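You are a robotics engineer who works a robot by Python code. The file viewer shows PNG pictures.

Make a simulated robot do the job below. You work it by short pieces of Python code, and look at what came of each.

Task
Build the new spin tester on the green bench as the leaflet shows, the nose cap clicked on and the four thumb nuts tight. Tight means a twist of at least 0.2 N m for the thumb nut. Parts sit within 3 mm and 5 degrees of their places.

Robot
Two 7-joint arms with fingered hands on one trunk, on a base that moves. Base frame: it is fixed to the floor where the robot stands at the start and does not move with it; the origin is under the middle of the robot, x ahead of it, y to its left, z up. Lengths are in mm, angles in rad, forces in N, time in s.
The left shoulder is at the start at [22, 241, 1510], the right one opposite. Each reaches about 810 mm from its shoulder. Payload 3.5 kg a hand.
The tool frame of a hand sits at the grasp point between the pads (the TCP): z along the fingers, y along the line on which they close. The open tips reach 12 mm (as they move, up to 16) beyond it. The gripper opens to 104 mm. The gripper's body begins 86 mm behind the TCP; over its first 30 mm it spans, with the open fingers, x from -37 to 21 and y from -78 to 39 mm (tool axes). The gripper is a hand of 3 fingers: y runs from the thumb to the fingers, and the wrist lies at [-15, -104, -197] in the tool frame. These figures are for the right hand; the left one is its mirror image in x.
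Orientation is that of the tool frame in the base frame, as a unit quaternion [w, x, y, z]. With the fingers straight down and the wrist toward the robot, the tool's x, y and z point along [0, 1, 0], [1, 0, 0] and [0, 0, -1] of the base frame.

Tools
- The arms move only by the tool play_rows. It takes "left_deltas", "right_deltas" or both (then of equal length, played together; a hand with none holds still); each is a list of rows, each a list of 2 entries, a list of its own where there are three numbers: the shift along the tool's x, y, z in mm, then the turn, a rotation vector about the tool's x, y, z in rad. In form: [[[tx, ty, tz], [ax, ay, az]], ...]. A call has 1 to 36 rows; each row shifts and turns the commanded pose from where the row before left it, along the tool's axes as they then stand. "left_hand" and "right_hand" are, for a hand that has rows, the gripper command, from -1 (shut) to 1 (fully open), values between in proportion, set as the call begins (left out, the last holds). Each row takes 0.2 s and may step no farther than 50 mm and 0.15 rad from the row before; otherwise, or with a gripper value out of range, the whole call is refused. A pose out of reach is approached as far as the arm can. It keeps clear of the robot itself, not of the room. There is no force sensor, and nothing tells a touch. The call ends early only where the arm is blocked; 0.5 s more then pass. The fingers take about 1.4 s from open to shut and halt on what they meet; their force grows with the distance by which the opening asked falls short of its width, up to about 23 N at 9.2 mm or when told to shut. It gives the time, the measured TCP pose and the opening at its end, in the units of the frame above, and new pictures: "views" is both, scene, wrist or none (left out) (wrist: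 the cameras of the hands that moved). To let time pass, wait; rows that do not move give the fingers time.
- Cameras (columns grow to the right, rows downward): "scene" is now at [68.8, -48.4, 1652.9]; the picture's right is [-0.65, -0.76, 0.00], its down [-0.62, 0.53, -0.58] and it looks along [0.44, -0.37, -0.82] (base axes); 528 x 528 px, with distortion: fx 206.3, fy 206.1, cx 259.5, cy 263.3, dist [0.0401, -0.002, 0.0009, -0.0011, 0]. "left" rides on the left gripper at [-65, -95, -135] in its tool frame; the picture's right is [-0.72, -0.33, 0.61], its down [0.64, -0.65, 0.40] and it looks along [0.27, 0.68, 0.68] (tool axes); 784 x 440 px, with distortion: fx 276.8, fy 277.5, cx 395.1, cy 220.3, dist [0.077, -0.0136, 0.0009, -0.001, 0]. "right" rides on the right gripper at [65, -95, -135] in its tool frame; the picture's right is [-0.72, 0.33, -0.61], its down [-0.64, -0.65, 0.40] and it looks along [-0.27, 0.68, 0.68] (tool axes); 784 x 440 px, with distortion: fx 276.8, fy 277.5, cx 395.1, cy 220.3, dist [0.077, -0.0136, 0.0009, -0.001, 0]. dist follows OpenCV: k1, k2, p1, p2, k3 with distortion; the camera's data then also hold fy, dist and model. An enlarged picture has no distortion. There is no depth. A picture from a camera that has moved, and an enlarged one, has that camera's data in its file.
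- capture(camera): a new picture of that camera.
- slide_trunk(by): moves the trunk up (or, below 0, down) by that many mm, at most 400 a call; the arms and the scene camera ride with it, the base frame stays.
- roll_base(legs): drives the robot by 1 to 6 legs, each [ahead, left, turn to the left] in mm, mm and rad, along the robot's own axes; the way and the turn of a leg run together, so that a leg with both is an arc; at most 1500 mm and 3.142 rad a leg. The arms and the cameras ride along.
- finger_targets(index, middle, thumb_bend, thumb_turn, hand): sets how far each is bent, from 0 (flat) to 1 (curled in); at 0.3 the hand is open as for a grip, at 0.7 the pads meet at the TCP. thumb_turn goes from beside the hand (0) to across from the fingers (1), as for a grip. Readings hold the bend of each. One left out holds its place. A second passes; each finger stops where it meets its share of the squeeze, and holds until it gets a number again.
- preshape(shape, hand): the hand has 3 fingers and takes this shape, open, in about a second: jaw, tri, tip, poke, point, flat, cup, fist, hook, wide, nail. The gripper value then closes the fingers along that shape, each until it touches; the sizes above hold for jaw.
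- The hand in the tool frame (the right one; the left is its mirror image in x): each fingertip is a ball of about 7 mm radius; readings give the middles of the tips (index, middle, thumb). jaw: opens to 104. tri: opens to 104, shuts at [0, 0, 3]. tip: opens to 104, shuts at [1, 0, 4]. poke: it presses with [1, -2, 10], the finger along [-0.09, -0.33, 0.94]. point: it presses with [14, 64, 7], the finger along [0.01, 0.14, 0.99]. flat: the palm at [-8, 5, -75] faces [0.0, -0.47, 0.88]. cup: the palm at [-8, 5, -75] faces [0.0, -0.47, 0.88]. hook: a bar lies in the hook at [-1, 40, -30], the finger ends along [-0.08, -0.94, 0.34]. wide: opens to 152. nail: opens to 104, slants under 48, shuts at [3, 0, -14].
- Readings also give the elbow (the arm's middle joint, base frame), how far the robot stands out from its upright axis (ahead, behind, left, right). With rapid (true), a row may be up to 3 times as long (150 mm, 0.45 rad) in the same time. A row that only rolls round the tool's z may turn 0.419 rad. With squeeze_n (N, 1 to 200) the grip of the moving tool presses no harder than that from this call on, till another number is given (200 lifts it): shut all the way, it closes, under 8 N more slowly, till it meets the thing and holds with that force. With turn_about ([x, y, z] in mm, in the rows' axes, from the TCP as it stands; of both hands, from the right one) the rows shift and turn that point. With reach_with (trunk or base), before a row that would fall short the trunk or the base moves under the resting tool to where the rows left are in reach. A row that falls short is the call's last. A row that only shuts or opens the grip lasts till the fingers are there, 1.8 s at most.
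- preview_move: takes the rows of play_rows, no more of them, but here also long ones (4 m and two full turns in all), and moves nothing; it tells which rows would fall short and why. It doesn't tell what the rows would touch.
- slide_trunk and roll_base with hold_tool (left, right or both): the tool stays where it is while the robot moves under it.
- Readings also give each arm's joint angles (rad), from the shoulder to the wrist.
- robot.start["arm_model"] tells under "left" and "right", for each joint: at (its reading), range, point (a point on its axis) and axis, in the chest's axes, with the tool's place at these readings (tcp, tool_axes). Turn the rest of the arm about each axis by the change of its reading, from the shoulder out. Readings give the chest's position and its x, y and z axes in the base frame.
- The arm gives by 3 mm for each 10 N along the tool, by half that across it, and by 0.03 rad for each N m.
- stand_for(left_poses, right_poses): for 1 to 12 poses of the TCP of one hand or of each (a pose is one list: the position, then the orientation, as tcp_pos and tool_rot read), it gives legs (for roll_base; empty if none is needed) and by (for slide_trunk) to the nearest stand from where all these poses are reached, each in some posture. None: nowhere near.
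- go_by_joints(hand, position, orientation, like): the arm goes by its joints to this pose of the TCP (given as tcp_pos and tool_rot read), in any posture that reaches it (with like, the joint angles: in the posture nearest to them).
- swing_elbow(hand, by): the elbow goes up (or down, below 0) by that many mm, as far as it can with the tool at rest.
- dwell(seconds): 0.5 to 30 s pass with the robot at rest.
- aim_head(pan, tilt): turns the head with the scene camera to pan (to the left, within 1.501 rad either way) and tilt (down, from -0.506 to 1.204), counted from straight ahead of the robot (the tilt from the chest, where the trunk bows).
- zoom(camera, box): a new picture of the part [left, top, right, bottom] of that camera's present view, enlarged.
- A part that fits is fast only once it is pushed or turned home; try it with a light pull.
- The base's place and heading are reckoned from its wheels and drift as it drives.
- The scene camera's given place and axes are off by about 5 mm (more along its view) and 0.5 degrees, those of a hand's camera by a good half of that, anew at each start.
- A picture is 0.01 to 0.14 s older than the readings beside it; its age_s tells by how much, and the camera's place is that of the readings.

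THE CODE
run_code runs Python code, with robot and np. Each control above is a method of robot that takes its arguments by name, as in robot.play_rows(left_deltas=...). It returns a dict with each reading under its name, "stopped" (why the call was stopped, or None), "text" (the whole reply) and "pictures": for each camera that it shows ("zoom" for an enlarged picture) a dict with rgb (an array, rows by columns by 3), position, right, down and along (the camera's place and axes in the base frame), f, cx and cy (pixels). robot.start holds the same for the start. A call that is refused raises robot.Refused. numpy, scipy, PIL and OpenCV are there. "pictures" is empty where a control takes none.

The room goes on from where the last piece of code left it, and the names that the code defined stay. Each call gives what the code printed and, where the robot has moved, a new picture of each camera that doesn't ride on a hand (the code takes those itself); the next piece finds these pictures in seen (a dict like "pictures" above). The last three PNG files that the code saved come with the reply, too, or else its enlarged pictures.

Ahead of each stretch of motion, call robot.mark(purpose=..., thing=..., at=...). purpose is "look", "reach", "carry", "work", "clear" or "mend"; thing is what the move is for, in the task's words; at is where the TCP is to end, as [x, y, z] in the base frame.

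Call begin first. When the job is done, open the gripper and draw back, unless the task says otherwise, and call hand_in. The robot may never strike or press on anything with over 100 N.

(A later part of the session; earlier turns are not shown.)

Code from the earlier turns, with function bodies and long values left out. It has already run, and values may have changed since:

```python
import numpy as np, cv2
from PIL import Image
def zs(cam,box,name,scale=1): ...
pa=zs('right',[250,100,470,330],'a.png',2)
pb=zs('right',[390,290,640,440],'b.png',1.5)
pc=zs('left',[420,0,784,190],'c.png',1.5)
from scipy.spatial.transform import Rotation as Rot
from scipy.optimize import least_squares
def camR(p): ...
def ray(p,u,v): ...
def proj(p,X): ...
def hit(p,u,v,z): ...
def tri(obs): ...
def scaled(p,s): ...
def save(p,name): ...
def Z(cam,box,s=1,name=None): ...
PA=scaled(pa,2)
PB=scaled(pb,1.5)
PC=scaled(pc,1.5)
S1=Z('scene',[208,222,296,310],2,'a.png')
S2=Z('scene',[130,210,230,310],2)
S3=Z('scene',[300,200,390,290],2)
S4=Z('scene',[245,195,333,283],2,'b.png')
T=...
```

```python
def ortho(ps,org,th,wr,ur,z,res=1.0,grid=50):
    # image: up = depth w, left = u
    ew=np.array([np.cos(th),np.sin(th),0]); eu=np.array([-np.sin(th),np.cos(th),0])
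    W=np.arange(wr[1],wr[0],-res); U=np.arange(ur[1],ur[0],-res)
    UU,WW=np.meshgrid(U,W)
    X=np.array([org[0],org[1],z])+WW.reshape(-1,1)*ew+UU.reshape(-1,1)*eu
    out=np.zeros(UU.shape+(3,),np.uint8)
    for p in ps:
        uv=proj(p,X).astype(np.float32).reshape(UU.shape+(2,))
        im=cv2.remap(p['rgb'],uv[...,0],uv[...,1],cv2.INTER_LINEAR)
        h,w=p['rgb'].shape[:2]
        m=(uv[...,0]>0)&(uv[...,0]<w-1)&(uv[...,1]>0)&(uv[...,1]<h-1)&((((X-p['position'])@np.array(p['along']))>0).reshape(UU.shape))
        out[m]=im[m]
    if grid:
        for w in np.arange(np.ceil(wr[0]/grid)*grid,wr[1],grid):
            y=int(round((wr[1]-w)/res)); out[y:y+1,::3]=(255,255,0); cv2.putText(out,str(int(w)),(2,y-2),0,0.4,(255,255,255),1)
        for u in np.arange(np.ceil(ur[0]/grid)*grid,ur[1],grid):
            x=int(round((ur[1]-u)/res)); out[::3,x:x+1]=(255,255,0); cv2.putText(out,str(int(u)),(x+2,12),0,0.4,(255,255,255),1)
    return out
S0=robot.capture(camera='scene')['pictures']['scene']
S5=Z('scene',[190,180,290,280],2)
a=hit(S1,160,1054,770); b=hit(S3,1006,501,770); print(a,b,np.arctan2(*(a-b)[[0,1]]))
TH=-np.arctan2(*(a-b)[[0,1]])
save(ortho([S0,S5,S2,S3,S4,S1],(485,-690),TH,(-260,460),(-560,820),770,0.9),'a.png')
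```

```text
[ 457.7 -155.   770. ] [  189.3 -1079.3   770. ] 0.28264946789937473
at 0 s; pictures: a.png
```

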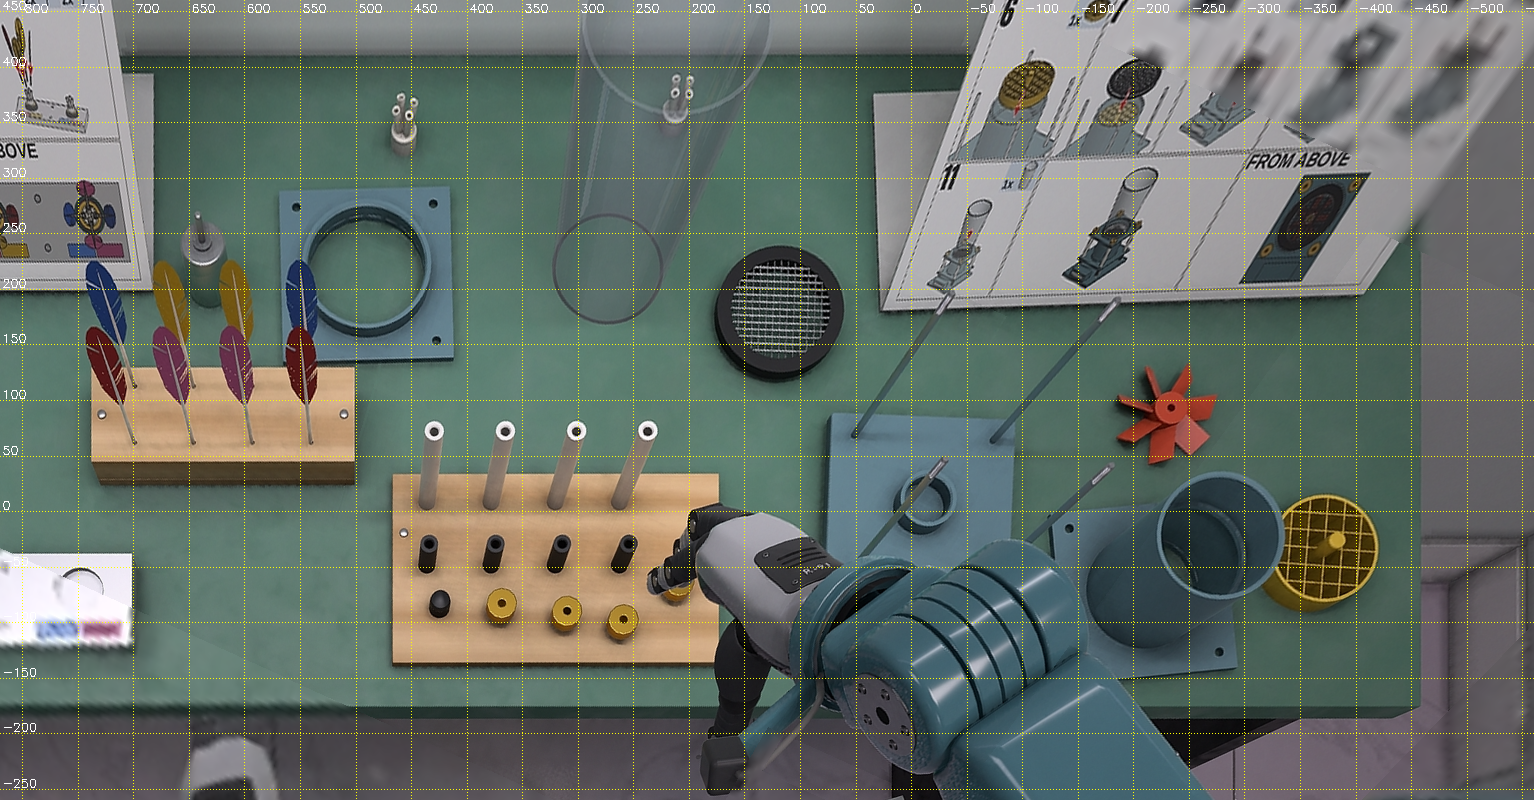

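```python
ORG=np.array([485.,-690.])
def B(w,u,z): return np.array([ORG[0]+w*np.cos(TH)-u*np.sin(TH),ORG[1]+w*np.sin(TH)+u*np.cos(TH),z])
def toB(X):
    d=np.array(X[:2])-ORG; return np.array([d[0]*np.cos(TH)+d[1]*np.sin(TH),-d[0]*np.sin(TH)+d[1]*np.cos(TH),X[2]])
def Rdown(psi): return np.array([[-np.sin(psi),np.cos(psi),0],[np.cos(psi),np.sin(psi),0],[0,0,-1.]]).T
def R2q(R): q=Rot.from_matrix(R).as_quat(); return [float(q[3]),float(q[0]),float(q[1]),float(q[2])]
def q2R(q): return Rot.from_quat([q[1],q[2],q[3],q[0]]).as_matrix()
def pose(w,u,z,deg): return [float(x) for x in B(w,u,z)]+R2q(Rdown(TH+np.radians(deg)))
def sf(L,Rr):
    kw={}
    if L: kw['left_poses']=L
    if Rr: kw['right_poses']=Rr
    try:
        r=robot.stand_for(**kw); print(r['text']); return r
    except Exception as e: print('ERR',e)
sf([pose(200,633,815,20),pose(0,0,825,-60),pose(210,490,780,0)],[pose(85,-225,780,0),pose(0,0,850,0),pose(-45,-360,790,0)])
sf([pose(200,633,815,0)],None)
sf(None,[pose(200,633,815,30)])
sf([pose(0,440,850,0),pose(62,-62,990,-45)],[pose(85,-225,780,0),pose(0,0,850,0),pose(-45,-360,790,0)])
sf(None,[pose(85,-225,780,0),pose(0,0,850,0),pose(-45,-360,790,0),pose(0,440,850,45),pose(218,272,950,45),pose(210,490,780,45)])
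print(toB([0,0,0]))
```

```text
legs: [[75.0, -300.0, 0.0], [0.0, 0.0, -0.524]]
by: -500.0
legs: [[300.0, -75.0, 0.0]]
by: -400.0
legs: [[150.0, 75.0, 0.0]]
by: -500.0
legs: [[150.0, -600.0, 0.0]]
by: -200.0
legs: [[75.0, -300.0, 0.0], [0.0, 0.0, 0.262]]
by: -600.0
[-658.2  527.4    0. ]
at 0 s; pictures: scene
```

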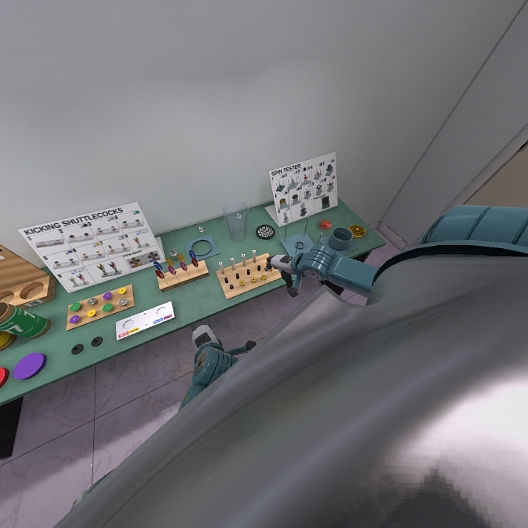

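```python
robot.mark(purpose='reach',thing='motor (trunk down to the bench height)',at=[280,-45,1009])
r=robot.slide_trunk(by=-250,hold_tool='both'); print(r['text']); last=r
```

```text
clock: 0.8
left_tcp_pos: [279.9, -44.6, 1008.8]
left_tool_rot: [0.0, 0.707, 0.707, -0.001]
left_width: 103.6
left_shape: jaw
left_bend: [0.3, 0.3, 0.3, 0.97]
left_fingertips: [[-5.8, 58.1, 2.8], [11.4, 58.9, 4.9], [-0.4, -58.6, 1.5]]
left_joint angles: [0.009, -0.007, -1.052, 1.684, -0.564, -1.368, 1.077]
left_elbow: [37.4, 212.7, 1201.1]
left hand out of reach, approached as far as the arm can: row 1
right_tcp_pos: [308.0, -338.8, 1031.4]
right_tool_rot: [0.0, 0.706, 0.708, -0.001]
right_width: 104.0
right_shape: jaw
right_bend: [0.3, 0.3, 0.3, 0.97]
right_fingertips: [[5.0, 58.4, 2.5], [-10.8, 59.6, 4.5], [-0.4, -60.1, 2.7]]
right_joint angles: [-0.473, 0.653, -0.023, 2.066, 0.319, -0.883, 0.403]
right_elbow: [-62.4, -421.2, 1276.1]
trunk travel left (down, up): [-594.0, 160.0]
robot x, y, heading: [-1.5, -1.0, -0.002]
stands out: [384.0, 240.0, 304.0, 495.0]
chest position: [2.5, 0.8, 1503.7]
chest axes: [[1.0, 0.0, -0.0058], [0.0, 1.0, 0.0], [0.0058, 0.0, 1.0]]
head pan, tilt: [-0.709, 0.958]
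at 1 s; pictures: scene
```

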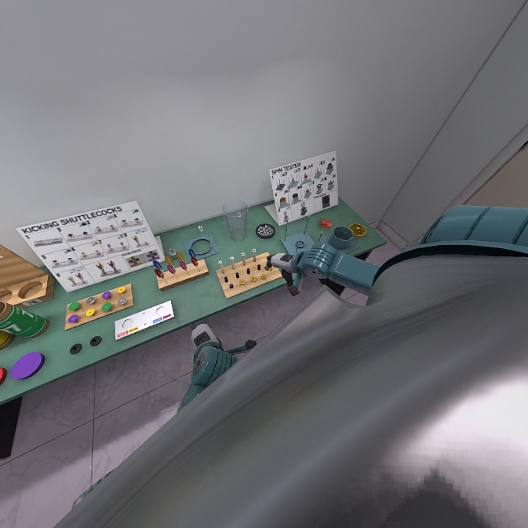

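```python
L1=Z('left',[300,20,500,150],2,'a.png')
R1=Z('right',[250,0,450,130],2,'b.png')
S2=Z('scene',[135,215,223,303],2,'c.png')
```

```text
at 1 s; pictures: a.png, b.png, c.png
```

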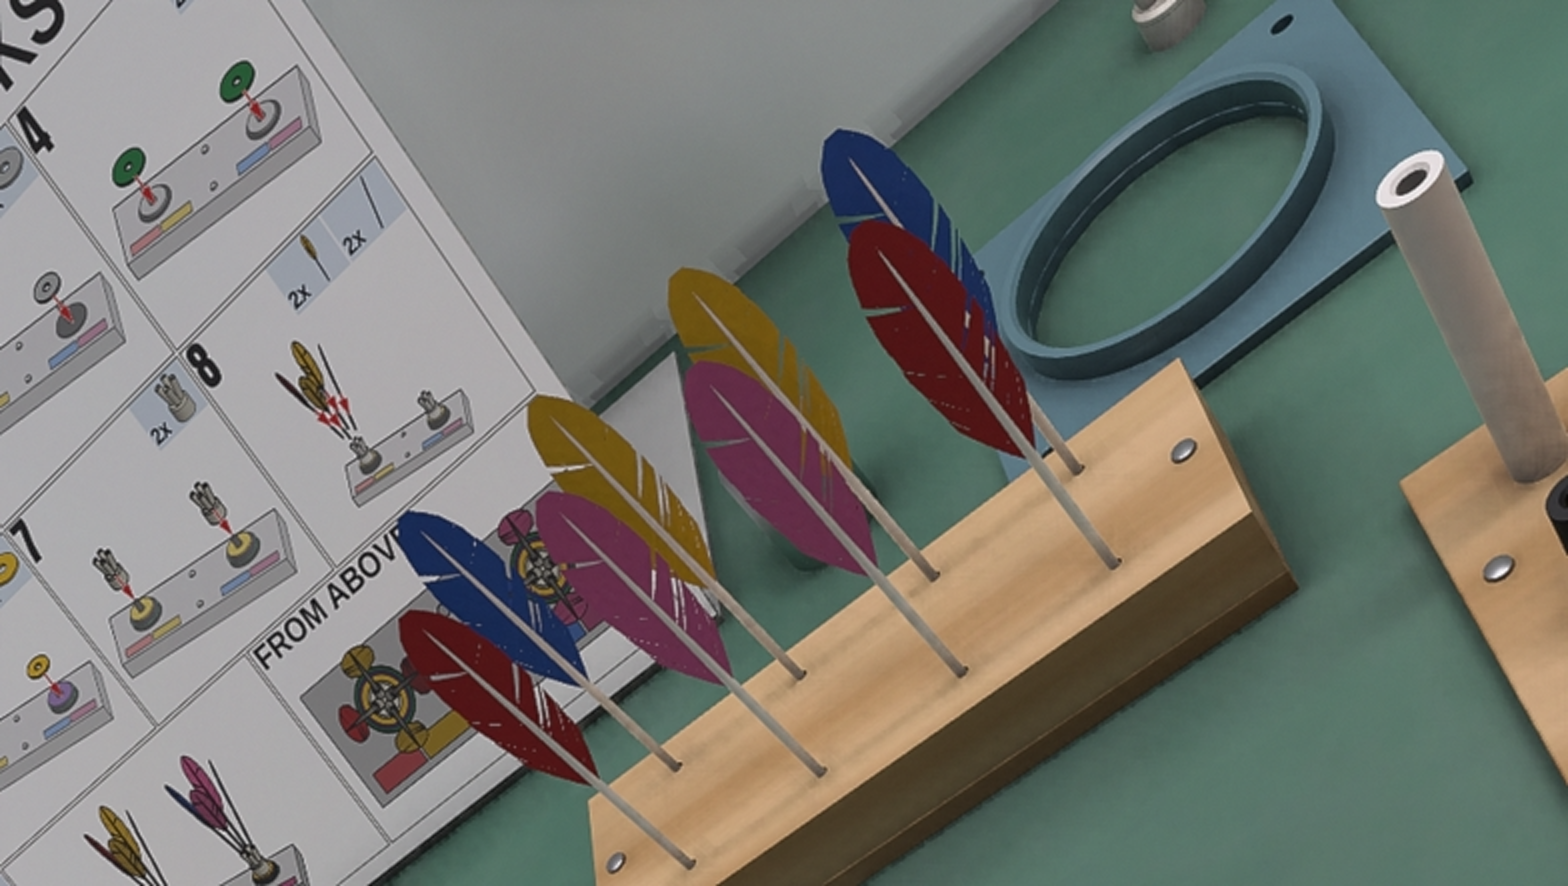

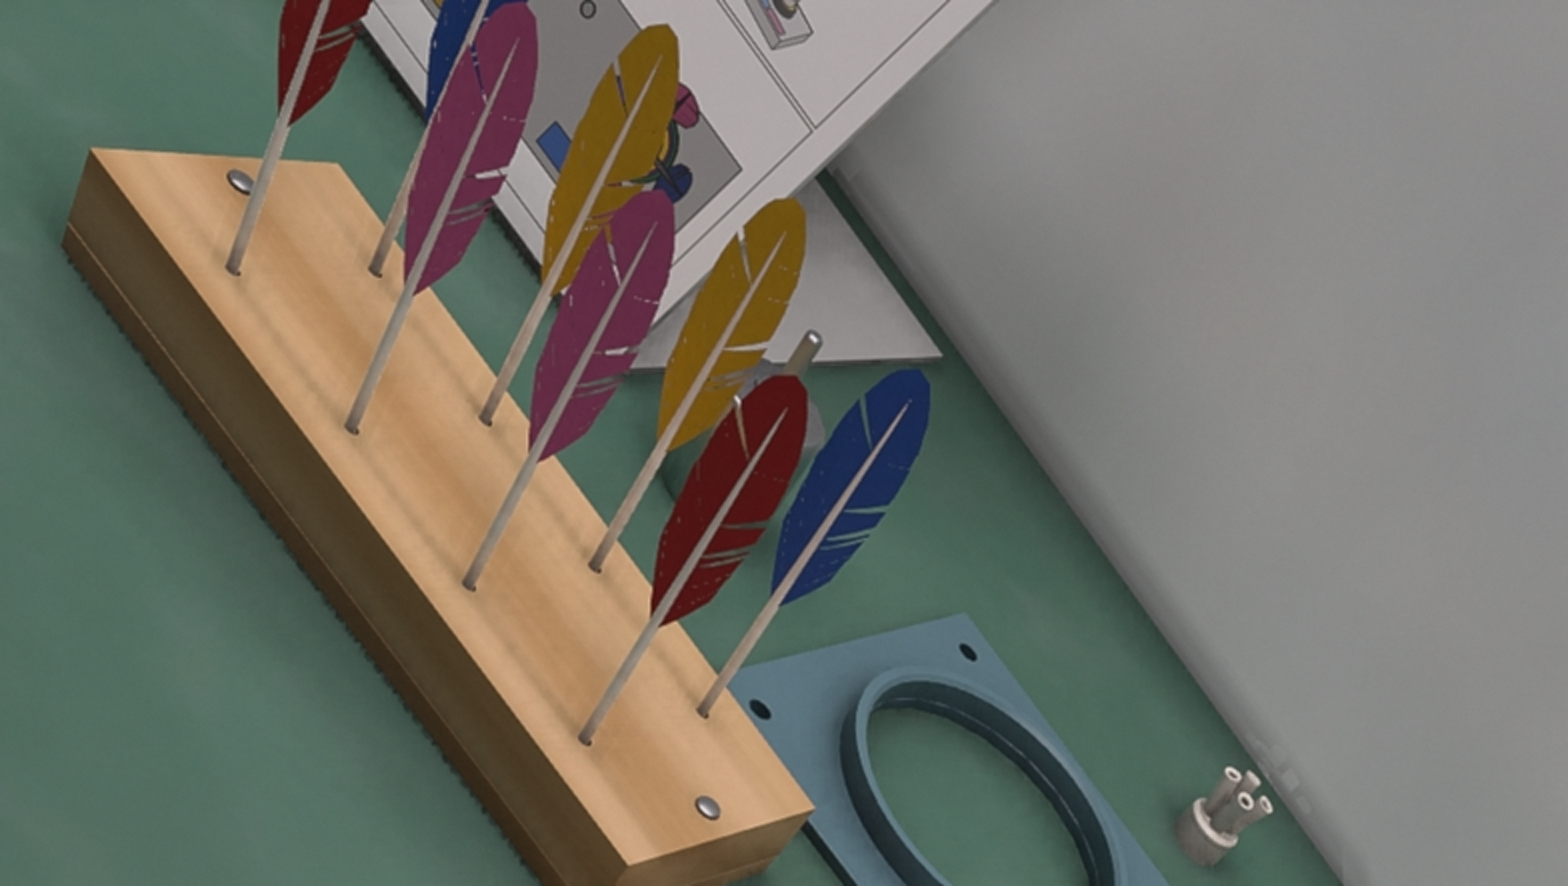

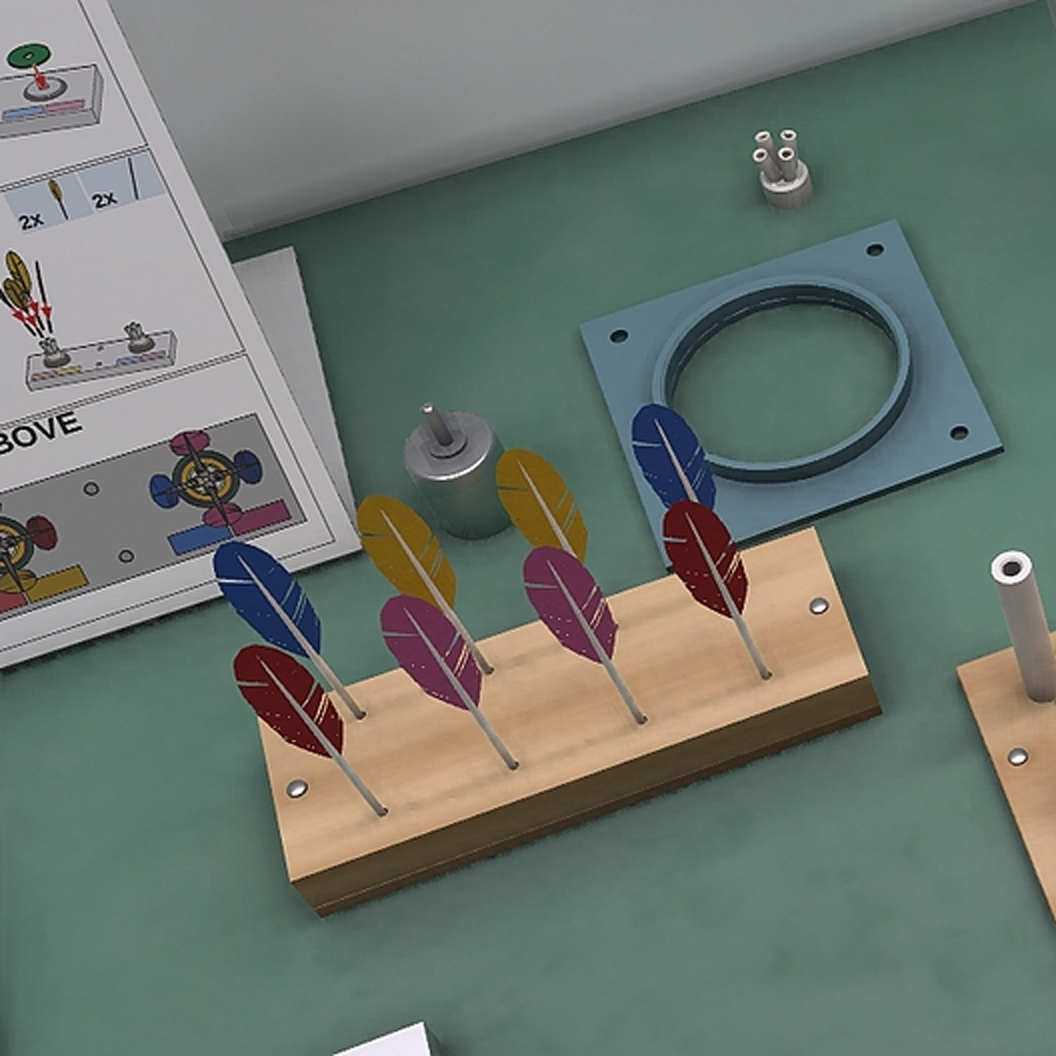

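```python
T={'shaft':[(S2,429,408),(R1,814,339)],
'yel2tip':[(S2,519,460),(L1,693,293),(R1,785,230)],
'yel1tip':[(S2,381,507),(L1,552,415),(R1,662,54)],
'bluetip':[(S2,656,418),(L1,849,157),(R1,910,401)],
'holeFR':[(S2,875,249),(L1,1282,24)],
'holeFL':[(S2,619,336),(R1,968,652)],
'leafcorner':[(S2,293,248),(R1,941,356),(L1,675,351)],
}
for k,v in T.items():
    X,e=tri(v); print(k,X,toB(X),e)
print('leaflet front corner',toB(hit(S2,361,551,770)))
AM=robot.start['arm_model']
def fk(side,q):
    m=AM[side]; R=np.eye(3); t=np.zeros(3); pts=[]
    for i in range(7):
        a=np.array(m['axis'][i]); a=a/np.linalg.norm(a); p=np.array(m['point'][i])
        pts.append(R@p+t)
        Ri=Rot.from_rotvec(a*(q[i]-m['at'][i])).as_matrix()
        t=R@(p-Ri@p)+t; R=R@Ri
    return R@np.array(m['tcp'])+t, R@np.array(m['tool_axes']).T, pts
def chest(r): return np.array(r['chest position']),np.array(r['chest axes']).T
cp,cR=chest(last)
for s in ('left','right'):
    P,R,_=fk(s,last[s+'_joint angles']); print(cp+cR@P,last[s+'_tcp_pos'])
def ik(side,P,R,cp,cR,q0=None,wq=0.5):
    m=AM[side]; lo,hi=np.array(m['range']).T
    Pc=cR.T@(np.array(P)-cp); Rc=cR.T@R
    if q0 is None: q0=np.array([0.3,0.6,-0.2,1.4,0,-0.3,0.0])
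    q0=np.clip(q0,lo+.06,hi-.06)
    def f(q):
        p,r,_=fk(side,q); return np.r_[p-Pc,200*Rot.from_matrix(r@Rc.T).as_rotvec(),wq*(q-q0)]
    s=least_squares(f,q0,bounds=(lo+.05,hi-.05),max_nfev=60); return s.x,np.linalg.norm(s.fun[:6])
print(last.keys())
```

```text
shaft [ 854.5 -140.9  838.7] [201.7 630.4 838.7] [1. 1.]
yel2tip [ 737.5 -145.2  913.2] [ 90.6 593.6 913.2] [1.  1.7 1.4]
yel1tip [750.  -96.6 914.5] [ 89.  643.8 914.5] [1.2 1.4 1.9]
bluetip [ 722.1 -194.3  913.5] [ 89.4 542.2 913.5] [1.2 1.8 1.8]
holeFR [ 870.4 -351.7  771.8] [275.8 432.4 771.8] [1.9 1.9]
holeFL [ 895.6 -233.6  777.8] [267.1 552.8 777.8] [0.7 0.7]
leafcorner [1050.2 -143.6  773. ] [390.4 682.3 773. ] [0.9 1.6 1.7]
leaflet front corner [198.2 684.2 770. ]
[ 281.3  -44.1 1010.2] [279.9, -44.6, 1008.8]
[ 308.5 -337.6 1033.1] [308.0, -338.8, 1031.4]
dict_keys(['stopped', 'text', 'clock', 'left_tcp_pos', 'left_tool_rot', 'left_width', 'left_shape', 'left_bend', 'left_fingertips', 'left_joint angles', 'left_elbow', 'left hand out of reach, approached as far as the arm can', 'right_tcp_pos', 'right_tool_rot', 'right_width', 'right_shape', 'right_bend', 'right_fingertips', 'right_joint angles', 'right_elbow', 'trunk travel left (down, up)', 'robot x, y, heading', 'stands out', 'chest position', 'chest axes', 'head pan, tilt', 'pictures'])
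at 1 s; pictures: none, as the robot has not moved
```

```python
from scipy.spatial.transform import Slerp
cmd={s:(np.array(last[s+'_tcp_pos']),Rdown(0.)) for s in ('left','right')}
def meas(s,r=None):
    r=r or last; return np.array(r[s+'_tcp_pos']),q2R(r[s+'_tool_rot'])
def traj(P0,R0,wps,tau=0.5,w=0.6):
    # wps: (P,R or None,speed mm/s[,ang speed])
    ts=[0.];Ps=[np.array(P0,float)];Rs=[R0]
    for wp in wps:
        P=np.array(wp[0],float) if wp[0] is not None else Ps[-1]; R=wp[1] if wp[1] is not None else Rs[-1]; v=wp[2]; ww=wp[3] if len(wp)>3 else w
        a=np.linalg.norm(Rot.from_matrix(Rs[-1].T@R).as_rotvec())
        ts.append(ts[-1]+max(np.linalg.norm(P-Ps[-1])/v,a/ww,0.02)); Ps.append(P); Rs.append(R)
    ts=np.array(ts); n=int(np.ceil((ts[-1]+tau)/0.2-1e-6)); k=(n*0.2-tau)/ts[-1]; ts=ts*k
    sl=Slerp(ts,Rot.from_matrix(np.array(Rs))); Ps=np.array(Ps); out=[]
    for i in range(1,n+1):
        tt=np.clip(i*0.2-np.linspace(0,tau,21),0,ts[-1])
        P=np.array([np.interp(tt,ts,Ps[:,j]).mean() for j in range(3)]); out.append((P,sl(tt).mean().as_matrix()))
    out[-1]=(Ps[-1],Rs[-1]); return out
def torows(P0,R0,tr):
    rows=[];P,R=P0,R0
    for Pn,Rn in tr:
        rows.append([[float(x) for x in R.T@(Pn-P)],[float(x) for x in Rot.from_matrix(R.T@Rn).as_rotvec()]]); P,R=Pn,Rn
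    return rows
ZR=[[0.,0.,0.],[0.,0.,0.]]
def brief(r,sides=('left','right')):
    for s in sides:
        P,R=meas(s,r); e=Rot.from_matrix(R@cmd[s][1].T).as_rotvec()
        print(s,'P',P,'B',toB(P),'err',P-cmd[s][0],'rot mrad',e*1000,'w',r[s+'_width'],'q',np.round(r[s+'_joint angles'],2).tolist())
    ex=[l for l in r['text'].split('\n') if ('reach' in l or 'block' in l or 'stop' in l or 'short' in l)]
    print('t',r['clock'],'stopped',r['stopped'],ex,'chest',r['chest position'])
def mkrows(L,Rr,tau):
    rows={};ends={}
    for s,w in (('left',L),('right',Rr)):
        if w is not None:
            tr=traj(*cmd[s],w,tau) if len(w) else [cmd[s]]; rows[s]=torows(*cmd[s],tr); ends[s]=tr
    n=max(len(v) for v in rows.values())
    for s in rows: ends[s]=ends[s]+[ends[s][-1]]*(n-len(rows[s])); rows[s]=rows[s]+[ZR]*(n-len(rows[s]))
    return rows,ends,n
def pv(L=None,R=None,tau=0.5):
    rows,ends,n=mkrows(L,R,tau)
    r=robot.preview_move(**{s+'_deltas':rows[s][:36] for s in rows}); print(n,'rows:',r['text']); return r
def go(L=None,R=None,lh=None,rh=None,tau=0.5,quiet=False,**kw):
    global last
    rows,ends,n=mkrows(L,R,tau)
    for i in range(0,n,36):
        a={s+'_deltas':rows[s][i:i+36] for s in rows}
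        if i==0:
            if lh is not None: a['left_hand']=lh
            if rh is not None: a['right_hand']=rh
        r=robot.play_rows(**a,**kw); last=r
        for s in rows: cmd[s]=ends[s][min(i+36,n)-1]
        if r['stopped'] or 'out of reach' in r['text']:
            print('!!!',r['text']); break
    if not quiet: brief(r,list(rows))
    return r
def op(mm): return float(np.clip(mm/104*2-1,-1,1))
robot.mark(purpose='reach',thing='motor and fan',at=[450,230,1060])
Lw=[([450,230,1060],Rdown(0.15),200)]; Rw=[([430,-360,1060],Rdown(0),200)]
pv(Lw,Rw)
```

```text
11 rows: every row is in reach
left fingertips at the last pose, as now bent (base frame): [[509.0, 233.0, 1056.0], [507.0, 250.0, 1055.0], [392.0, 221.0, 1057.0]]
right fingertips at the last pose, as now bent (base frame): [[489.0, -353.0, 1057.0], [490.0, -370.0, 1056.0], [372.0, -359.0, 1059.0]]
at 1 s; pictures: scene
```

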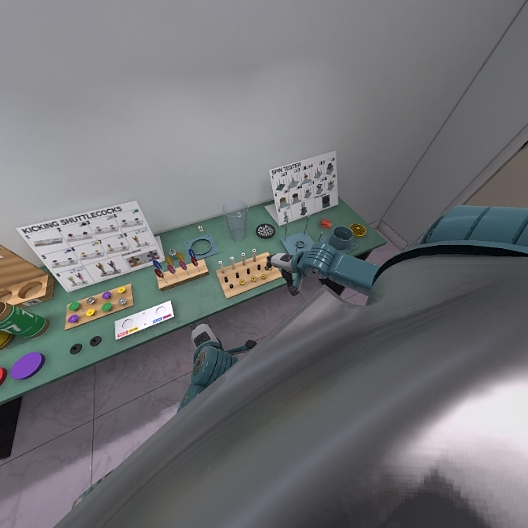

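```python
go(Lw,Rw)
r=robot.slide_trunk(by=-290,hold_tool='both'); print(r['text']); last=r
```

```text
left P [ 451.2  229.5 1059.1] B [-288.9  873.6 1059.1] err [ 1.2 -0.5 -0.9] rot mrad [-1.3 -1.5  0.1] w 103.6 q [0.22, 0.49, -0.53, 1.81, 0.09, -1.24, 0.78]
right P [ 431.9 -359.7 1060.7] B [-143.1  302.4 1060.7] err [1.9 0.3 0.7] rot mrad [-1.4  1.4  2.8] w 104.0 q [0.01, 0.68, -0.16, 1.77, 0.5, -1.01, 0.3]
t 3.3 stopped None [] chest [2.0, 0.1, 1501.0]
clock: 8.1
left_tcp_pos: [449.8, 229.6, 1061.6]
left_tool_rot: [0.001, 0.652, 0.758, 0.001]
left_width: 103.6
left_shape: jaw
left_bend: [0.3, 0.3, 0.3, 0.97]
left_fingertips: [[-5.8, 58.1, 2.8], [11.4, 58.9, 4.9], [-0.4, -58.6, 1.5]]
left_joint angles: [1.045, 0.768, -0.614, 2.323, 0.799, -2.012, 1.08]
left_elbow: [259.2, 438.4, 1090.1]
right_tcp_pos: [429.9, -359.2, 1061.7]
right_tool_rot: [0.0, 0.707, 0.707, -0.001]
right_width: 104.0
right_shape: jaw
right_bend: [0.3, 0.3, 0.3, 0.97]
right_fingertips: [[5.0, 58.4, 2.5], [-10.8, 59.6, 4.5], [-0.4, -60.1, 2.7]]
right_joint angles: [0.529, 0.998, 0.087, 2.265, 1.021, -1.784, 0.538]
right_elbow: [152.5, -490.6, 1072.8]
trunk travel left (down, up): [-304.0, 450.0]
robot x, y, heading: [-1.5, -1.0, -0.002]
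stands out: [525.0, 240.0, 513.0, 573.0]
chest position: [44.1, -0.3, 1212.5]
chest axes: [[0.9926, 0.0, -0.1214], [0.0, 1.0, 0.0], [0.1214, 0.0, 0.9926]]
head pan, tilt: [-0.709, 0.958]
at 8 s; pictures: scene
```

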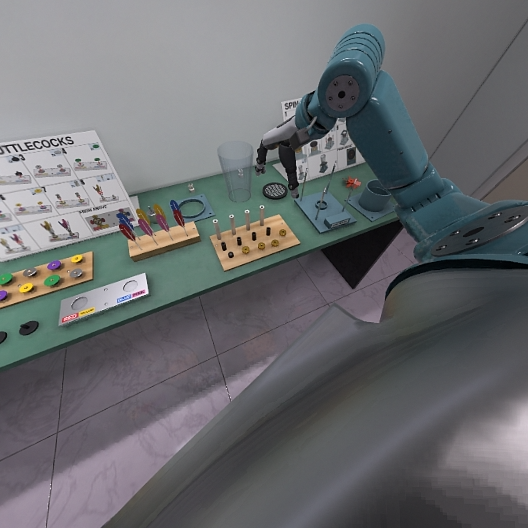

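```python
pr=robot.capture(camera='right')['pictures']['right']; pl=robot.capture(camera='left')['pictures']['left']
save(pr,'a.png'); save(pl,'b.png')
cp0,cR0=chest(last)
def Rz(a): return Rot.from_rotvec([0,0,a]).as_matrix()
def chest_at(w,u,deg=0,cp0=cp0,cR0=cR0):
    h=TH+np.radians(deg); return B(w,u,0)+Rz(h)@cp0, Rz(h)@cR0
tests=[('left',202,631,808,25),('left',202,631,980,25),('left',0,0,820,-90),('left',0,0,820,0),('left',210,490,785,0),('left',218,272,960,0),('left',0,0,1150,-45),('left',62,-62,930,-45),('left',-62,62,930,-45),
('right',85,-225,780,0),('right',0,0,850,0),('right',-45,-360,790,0),('right',-70,-212,850,0),('right',0,0,1030,0),('right',-88,427,790,45),('right',-50,436,800,45),('right',172,122,780,20),('right',218,272,960,45),('right',0,0,1150,20)]
for st in [(-480,200,0),(-480,120,0),(-440,200,0),(-480,250,-15)]:
    c=chest_at(*st); print(st,[ (t[0][0],t[1:],int(e)) for t in tests for e in [ik(t[0],B(*t[1:4]),Rdown(TH+np.radians(t[4])),*c)[1]] if e>1])
```

```text
(-480, 200, 0) [('l', (0, 0, 820, -90), 4), ('l', (0, 0, 820, 0), 19), ('l', (62, -62, 930, -45), 32), ('r', (218, 272, 960, 45), 24)]
(-480, 120, 0) [('l', (202, 631, 808, 25), 18), ('l', (210, 490, 785, 0), 3), ('r', (-88, 427, 790, 45), 45), ('r', (-50, 436, 800, 45), 57), ('r', (218, 272, 960, 45), 50)]
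(-440, 200, 0) [('l', (0, 0, 820, 0), 13), ('l', (62, -62, 930, -45), 20)]
(-480, 250, -15) [('r', (-88, 427, 790, 45), 6), ('r', (-50, 436, 800, 45), 22), ('r', (172, 122, 780, 20), 22), ('r', (218, 272, 960, 45), 61)]
at 8 s; pictures: a.png, b.png
```

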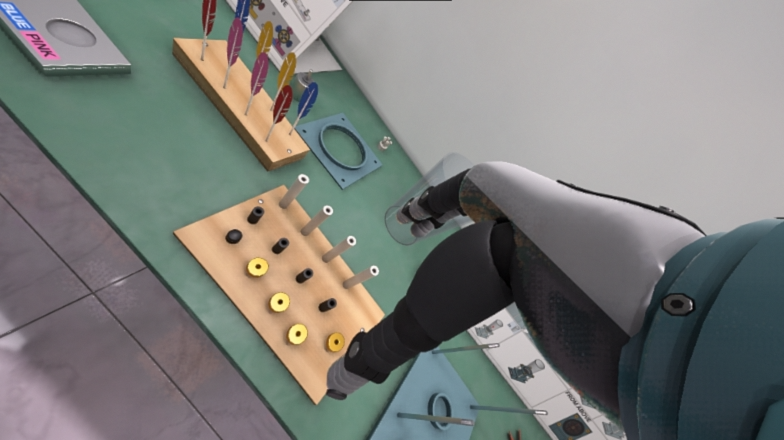

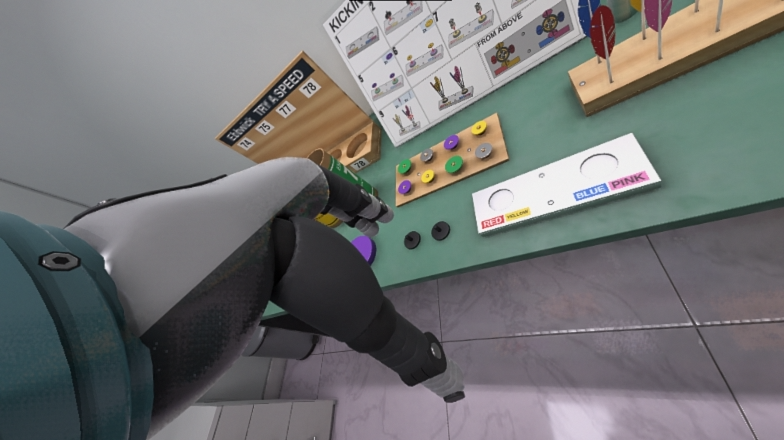

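```python
for uv in [(784,439),(700,439),(600,439),(500,439),(784,330)]:
    print(uv,[hit(pl,*uv,z)[:2] for z in (770,600,400,200)])
for uv in [(0,439),(100,439),(200,439),(0,330)]:
    print('R',uv,[hit(pr,*uv,z)[:2] for z in (770,600,400,200)])
pl0=dict(pl); pl0.update(position=np.array([185.4,-110.2,1142.6]),right=np.array([-0.3259,-0.7184,-0.6144]),down=np.array([-0.6525,0.6413,-0.4038]),along=np.array([0.6841,0.2693,-0.6777]))
for uv in [(562,439),(590,400),(640,387),(700,398),(784,439)]: print('base',[hit(pl0,*uv,z)[:2] for z in (400,300,200)])
R2=Z('right',[340,310,570,440],2,'a.png')
R3=Z('right',[170,160,400,400],2,'b.png')
S6=Z('scene',[285,150,400,265],2,'c.png')
```

```text
(784, 439) [array([325.8,  98. ]), array([309.8,  76.8]), array([291. ,  51.9]), array([272.1,  27. ])]
(700, 439) [array([334.7, 147.3]), array([322.2, 145.8]), array([307.6, 144.1]), array([293. , 142.4])]
(600, 439) [array([347.7, 222.5]), array([340.5, 251.2]), array([332.1, 285. ]), array([323.6, 318.7])]
(500, 439) [array([366.6, 326.1]), array([367. , 396.3]), array([367.4, 478.8]), array([367.8, 561.4])]
(784, 330) [array([390.6,  41.7]), array([400.6,  -2. ]), array([412.4, -53.5]), array([ 424.1, -104.9])]
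R (0, 439) [array([ 287.3, -247.2]), array([ 268.1, -228. ]), array([ 245.6, -205.4]), array([ 223. , -182.7])]
R (100, 439) [array([ 306.6, -303.9]), array([ 295.2, -307.3]), array([ 281.7, -311.3]), array([ 268.1, -315.3])]
R (200, 439) [array([ 331.5, -378.6]), array([ 330. , -411.8]), array([ 328.2, -450.8]), array([ 326.4, -489.8])]
R (0, 330) [array([ 342.7, -181.8]), array([ 345.6, -136.5]), array([349. , -83.2]), array([352.4, -29.8])]
base [array([192.2,  77.8]), array([193.1, 103.1]), array([194. , 128.5])]
base [array([221.9,  -8.9]), array([226.8,   4.8]), array([231.7,  18.4])]
base [array([208.8, -93.1]), array([211.9, -90.8]), array([215. , -88.5])]
base [array([ 168.6, -151. ]), array([ 166.4, -156.5]), array([ 164.1, -162. ])]
base [array([ 101.4, -191.1]), array([  90.1, -202. ]), array([  78.7, -212.9])]
at 8 s; pictures: a.png, b.png, c.png
```

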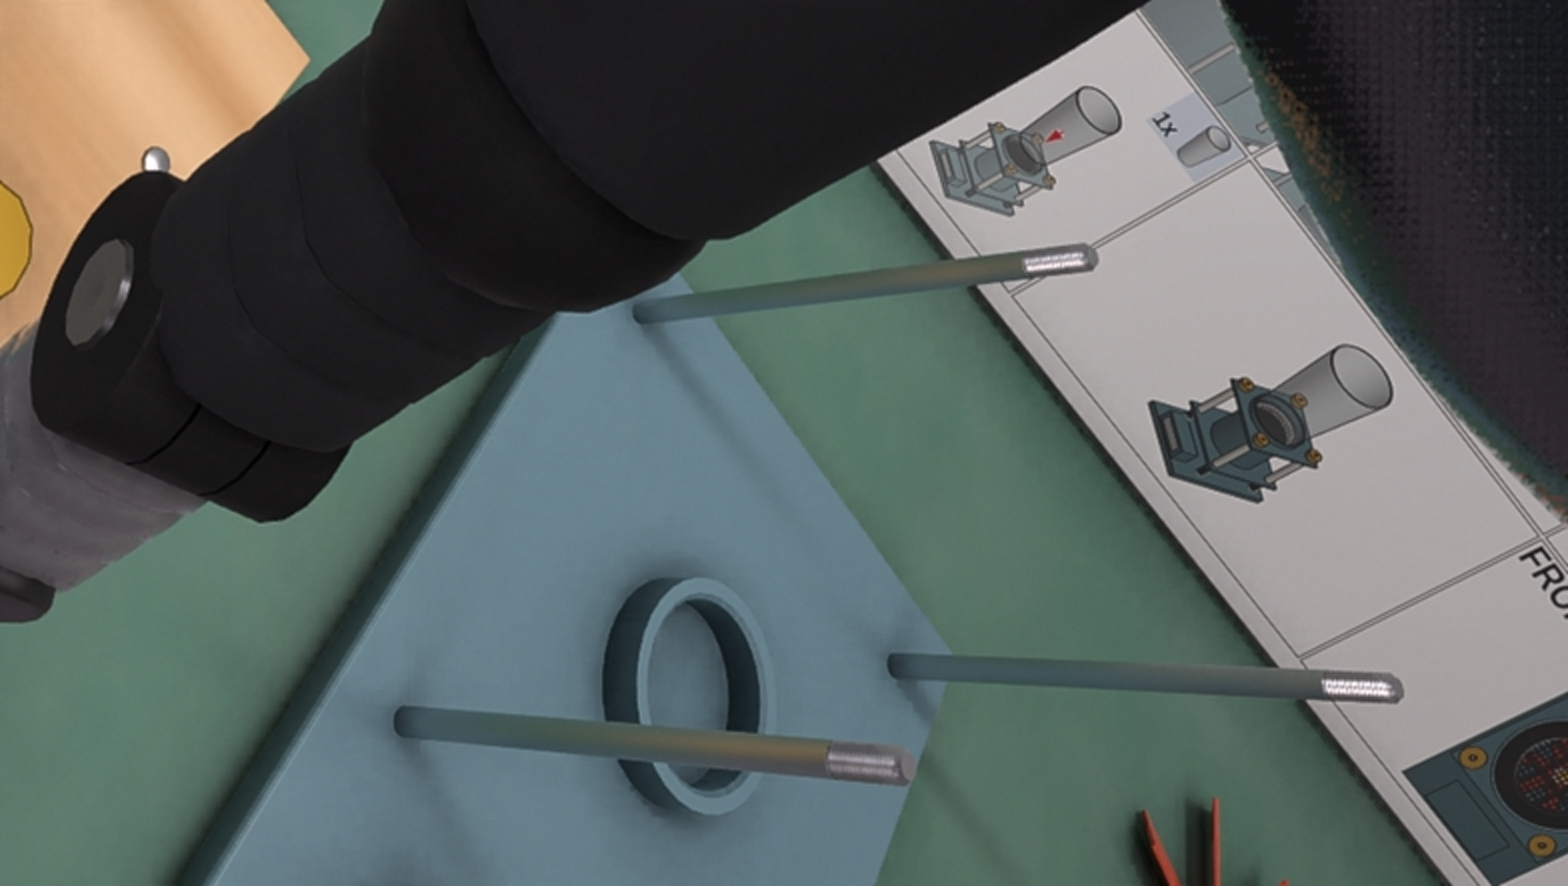

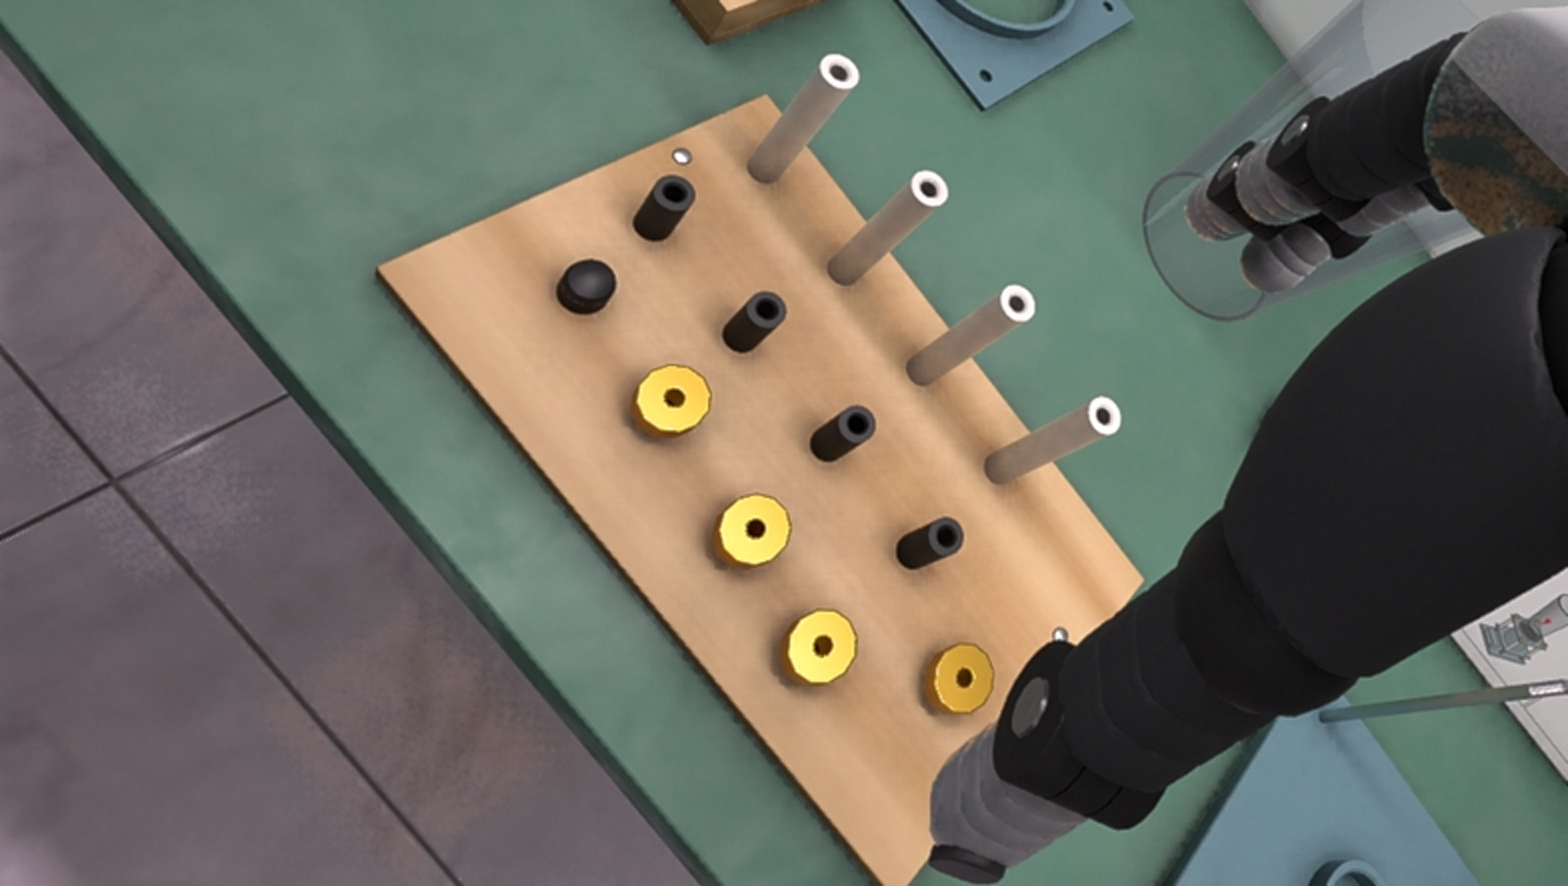

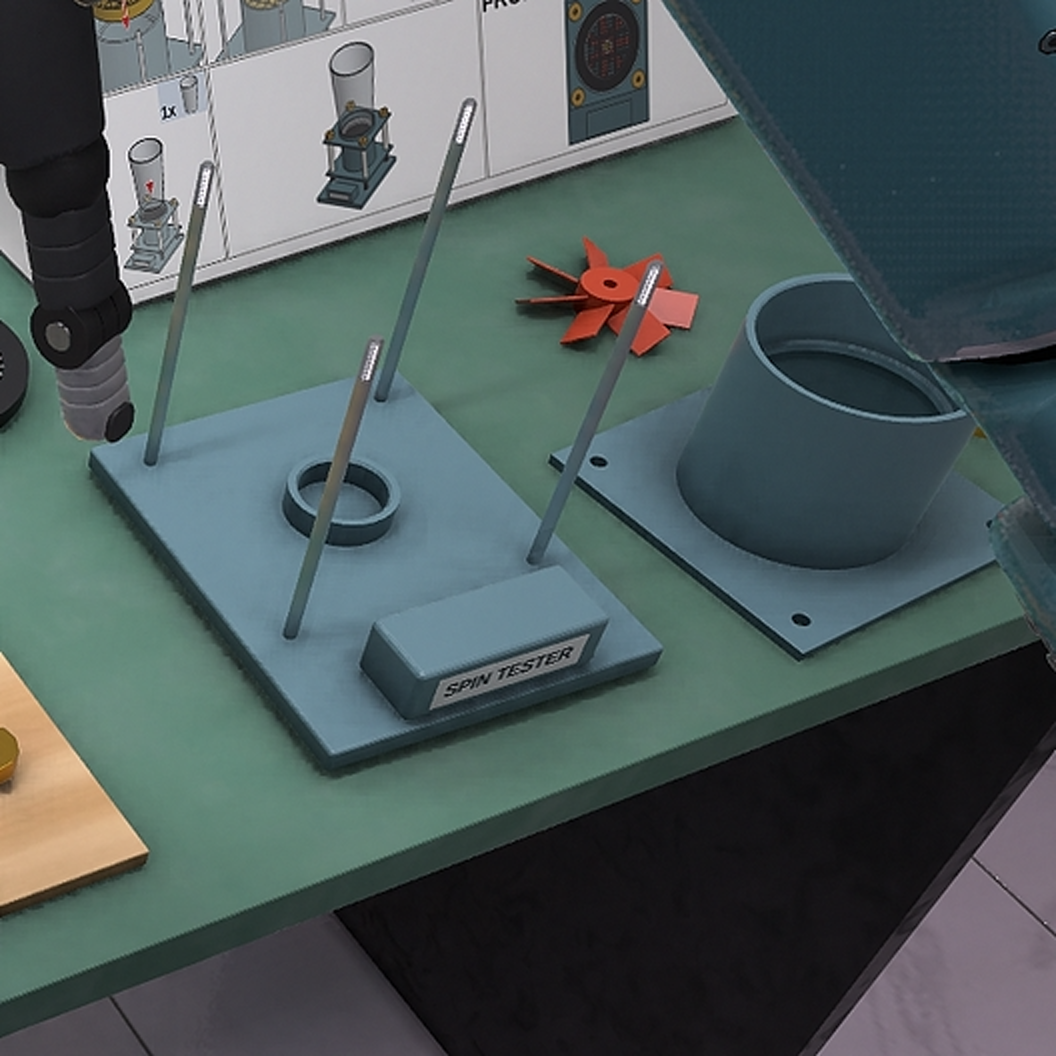

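```python
def yawrange(side,w,u,z,c,start):
    P=B(w,u,z); q,e=ik(side,P,Rdown(TH+np.radians(start)),*c)
    if e>1: return None
    out=[]
    for sg in (-1,1):
        qq=q; a=start
        while abs(a-start)<220:
            q2,e=ik(side,P,Rdown(TH+np.radians(a+sg*10)),*c,q0=qq)
            if e>1: break
            qq=q2;a+=sg*10
        out.append(a)
    return out
for st in [(-450,170,0),(-450,170,-10),(-450,120,0)]:
    c=chest_at(*st); print(st)
    print(' motor',yawrange('left',202,631,808,c,0),yawrange('left',202,631,980,c,0),'ring',yawrange('left',0,0,820,c,-60),'plate',yawrange('left',210,490,785,c,0))
    for w,u in [(62,62),(-62,62),(62,-62),(-62,-62)]:
        print(' ',w,u,'L',yawrange('left',w,u,925,c,-60),'R',yawrange('right',w,u,925,c,20))
    print(' R board',yawrange('right',-50,436,800,c,80),yawrange('right',-50,316,800,c,60),yawrange('right',-50,256,800,c,60),'straightener',yawrange('right',-45,-360,790,c,0))
```

```text
(-450, 170, 0)
 motor [0, 60] [-30, 80] ring [-110, 0] plate [-30, 60]
  62 62 L [-110, 30] R [-50, 200]
  -62 62 L [-170, 0] R [-40, 240]
  62 -62 L None R [-80, 200]
  -62 -62 L [-110, -30] R [20, 240]
 R board None [-20, 130] [-40, 160] straightener [-190, 100]
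(-450, 170, -10)
 motor [-20, 80] [-40, 100] ring [-130, 30] plate [-50, 80]
  62 62 L [-140, 30] R [-50, 130]
  -62 62 L [-250, 0] R [-30, 240]
  62 -62 L [-100, 0] R [-70, 130]
  -62 -62 L [-140, 0] R [-60, 230]
 R board None [10, 100] [-20, 130] straightener [-160, 70]
(-450, 120, 0)
 motor None [-10, 80] ring [-130, 30] plate [-20, 60]
  62 62 L [-130, 30] R [-40, 160]
  -62 62 L [-220, 10] R [-30, 240]
  62 -62 L [-90, -10] R [-60, 200]
  -62 -62 L [-140, 0] R [20, 240]
 R board None [10, 110] [-20, 140] straightener [-220, 160]
at 8 s; pictures: none, as the robot has not moved
```

```python
def roll_to(w,u,deg,**kw):
    global last
    x,y,h=last['robot x, y, heading']; tgt=B(w,u,0); ht=TH+np.radians(deg); th=ht-h
    D=(Rz(-h)@(tgt-np.array([x,y,0])))[:2]
    V=np.eye(2) if abs(th)<1e-4 else np.array([[np.sin(th),-(1-np.cos(th))],[1-np.cos(th),np.sin(th)]])/th
    v=np.linalg.solve(V,D); print('leg',v,th)
    r=robot.roll_base(legs=[[float(v[0]),float(v[1]),float(th)]],**kw); last=r
    x2,y2,h2=r['robot x, y, heading']
    for s in cmd:
        if kw.get('hold_tool') in (s,'both'): continue
        P,R=cmd[s]; cmd[s]=(Rz(h2-h)@(P-np.array([x,y,0]))+np.array([x2,y2,0]),Rz(h2-h)@R)
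    brief(r); print(toB([x2,y2,0]),np.degrees(h2-TH)); return r
robot.mark(purpose='reach',thing='motor',at=[float(x) for x in B(33,328,1060)])
r=roll_to(-450,180,-10)
r=robot.aim_head(pan=0.1,tilt=0.85); last=r
```

```text
leg [ 192.4 -359.7] -0.4551823930988077
left P [ 613.6 -380.8 1060.1] B [  37.3  332.8 1060.1] err [ 0.  -1.5  0.1] rot mrad [ 2.8 -0.4 -1.6] w 103.6 q [1.04, 0.77, -0.61, 2.32, 0.8, -2.01, 1.08]
right P [ 335.5 -899.7 1058.7] B [ -85.1 -243.1 1058.7] err [-0.8  0.8 -1.3] rot mrad [ 0.   0.  -3.1] w 104.0 q [0.53, 1.0, 0.09, 2.26, 1.02, -1.78, 0.54]
t 10.9 stopped None [] chest [148.1, -406.8, 1214.5]
[-447.6  184.1    0. ] -9.989549645226008
at 12 s; pictures: scene
```

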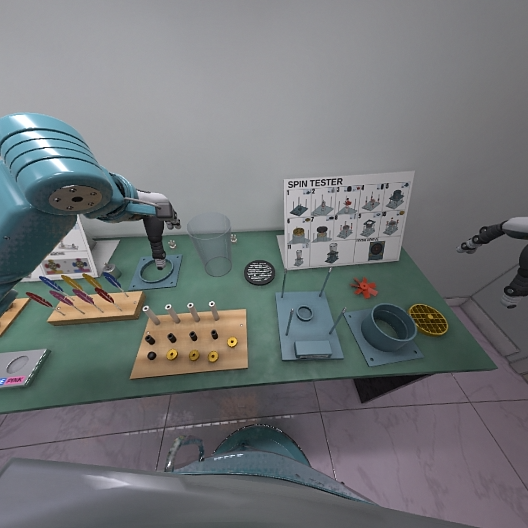

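```python
A1=Z('scene',[262,262,362,362],2,'a.png')
A2=Z('scene',[130,282,255,382],2,'b.png')
A3=Z('scene',[340,265,450,375],2,'c.png')
A4=Z('scene',[100,210,200,310],2)
A5=Z('scene',[185,205,285,305],2)
print(A1['position'],toB(A1['position']),A1['f'])
```

```text
[ 243.7 -444.6 1362.6] [-300.2  168.4 1362.6] 2196.2
at 12 s; pictures: a.png, b.png, c.png
```

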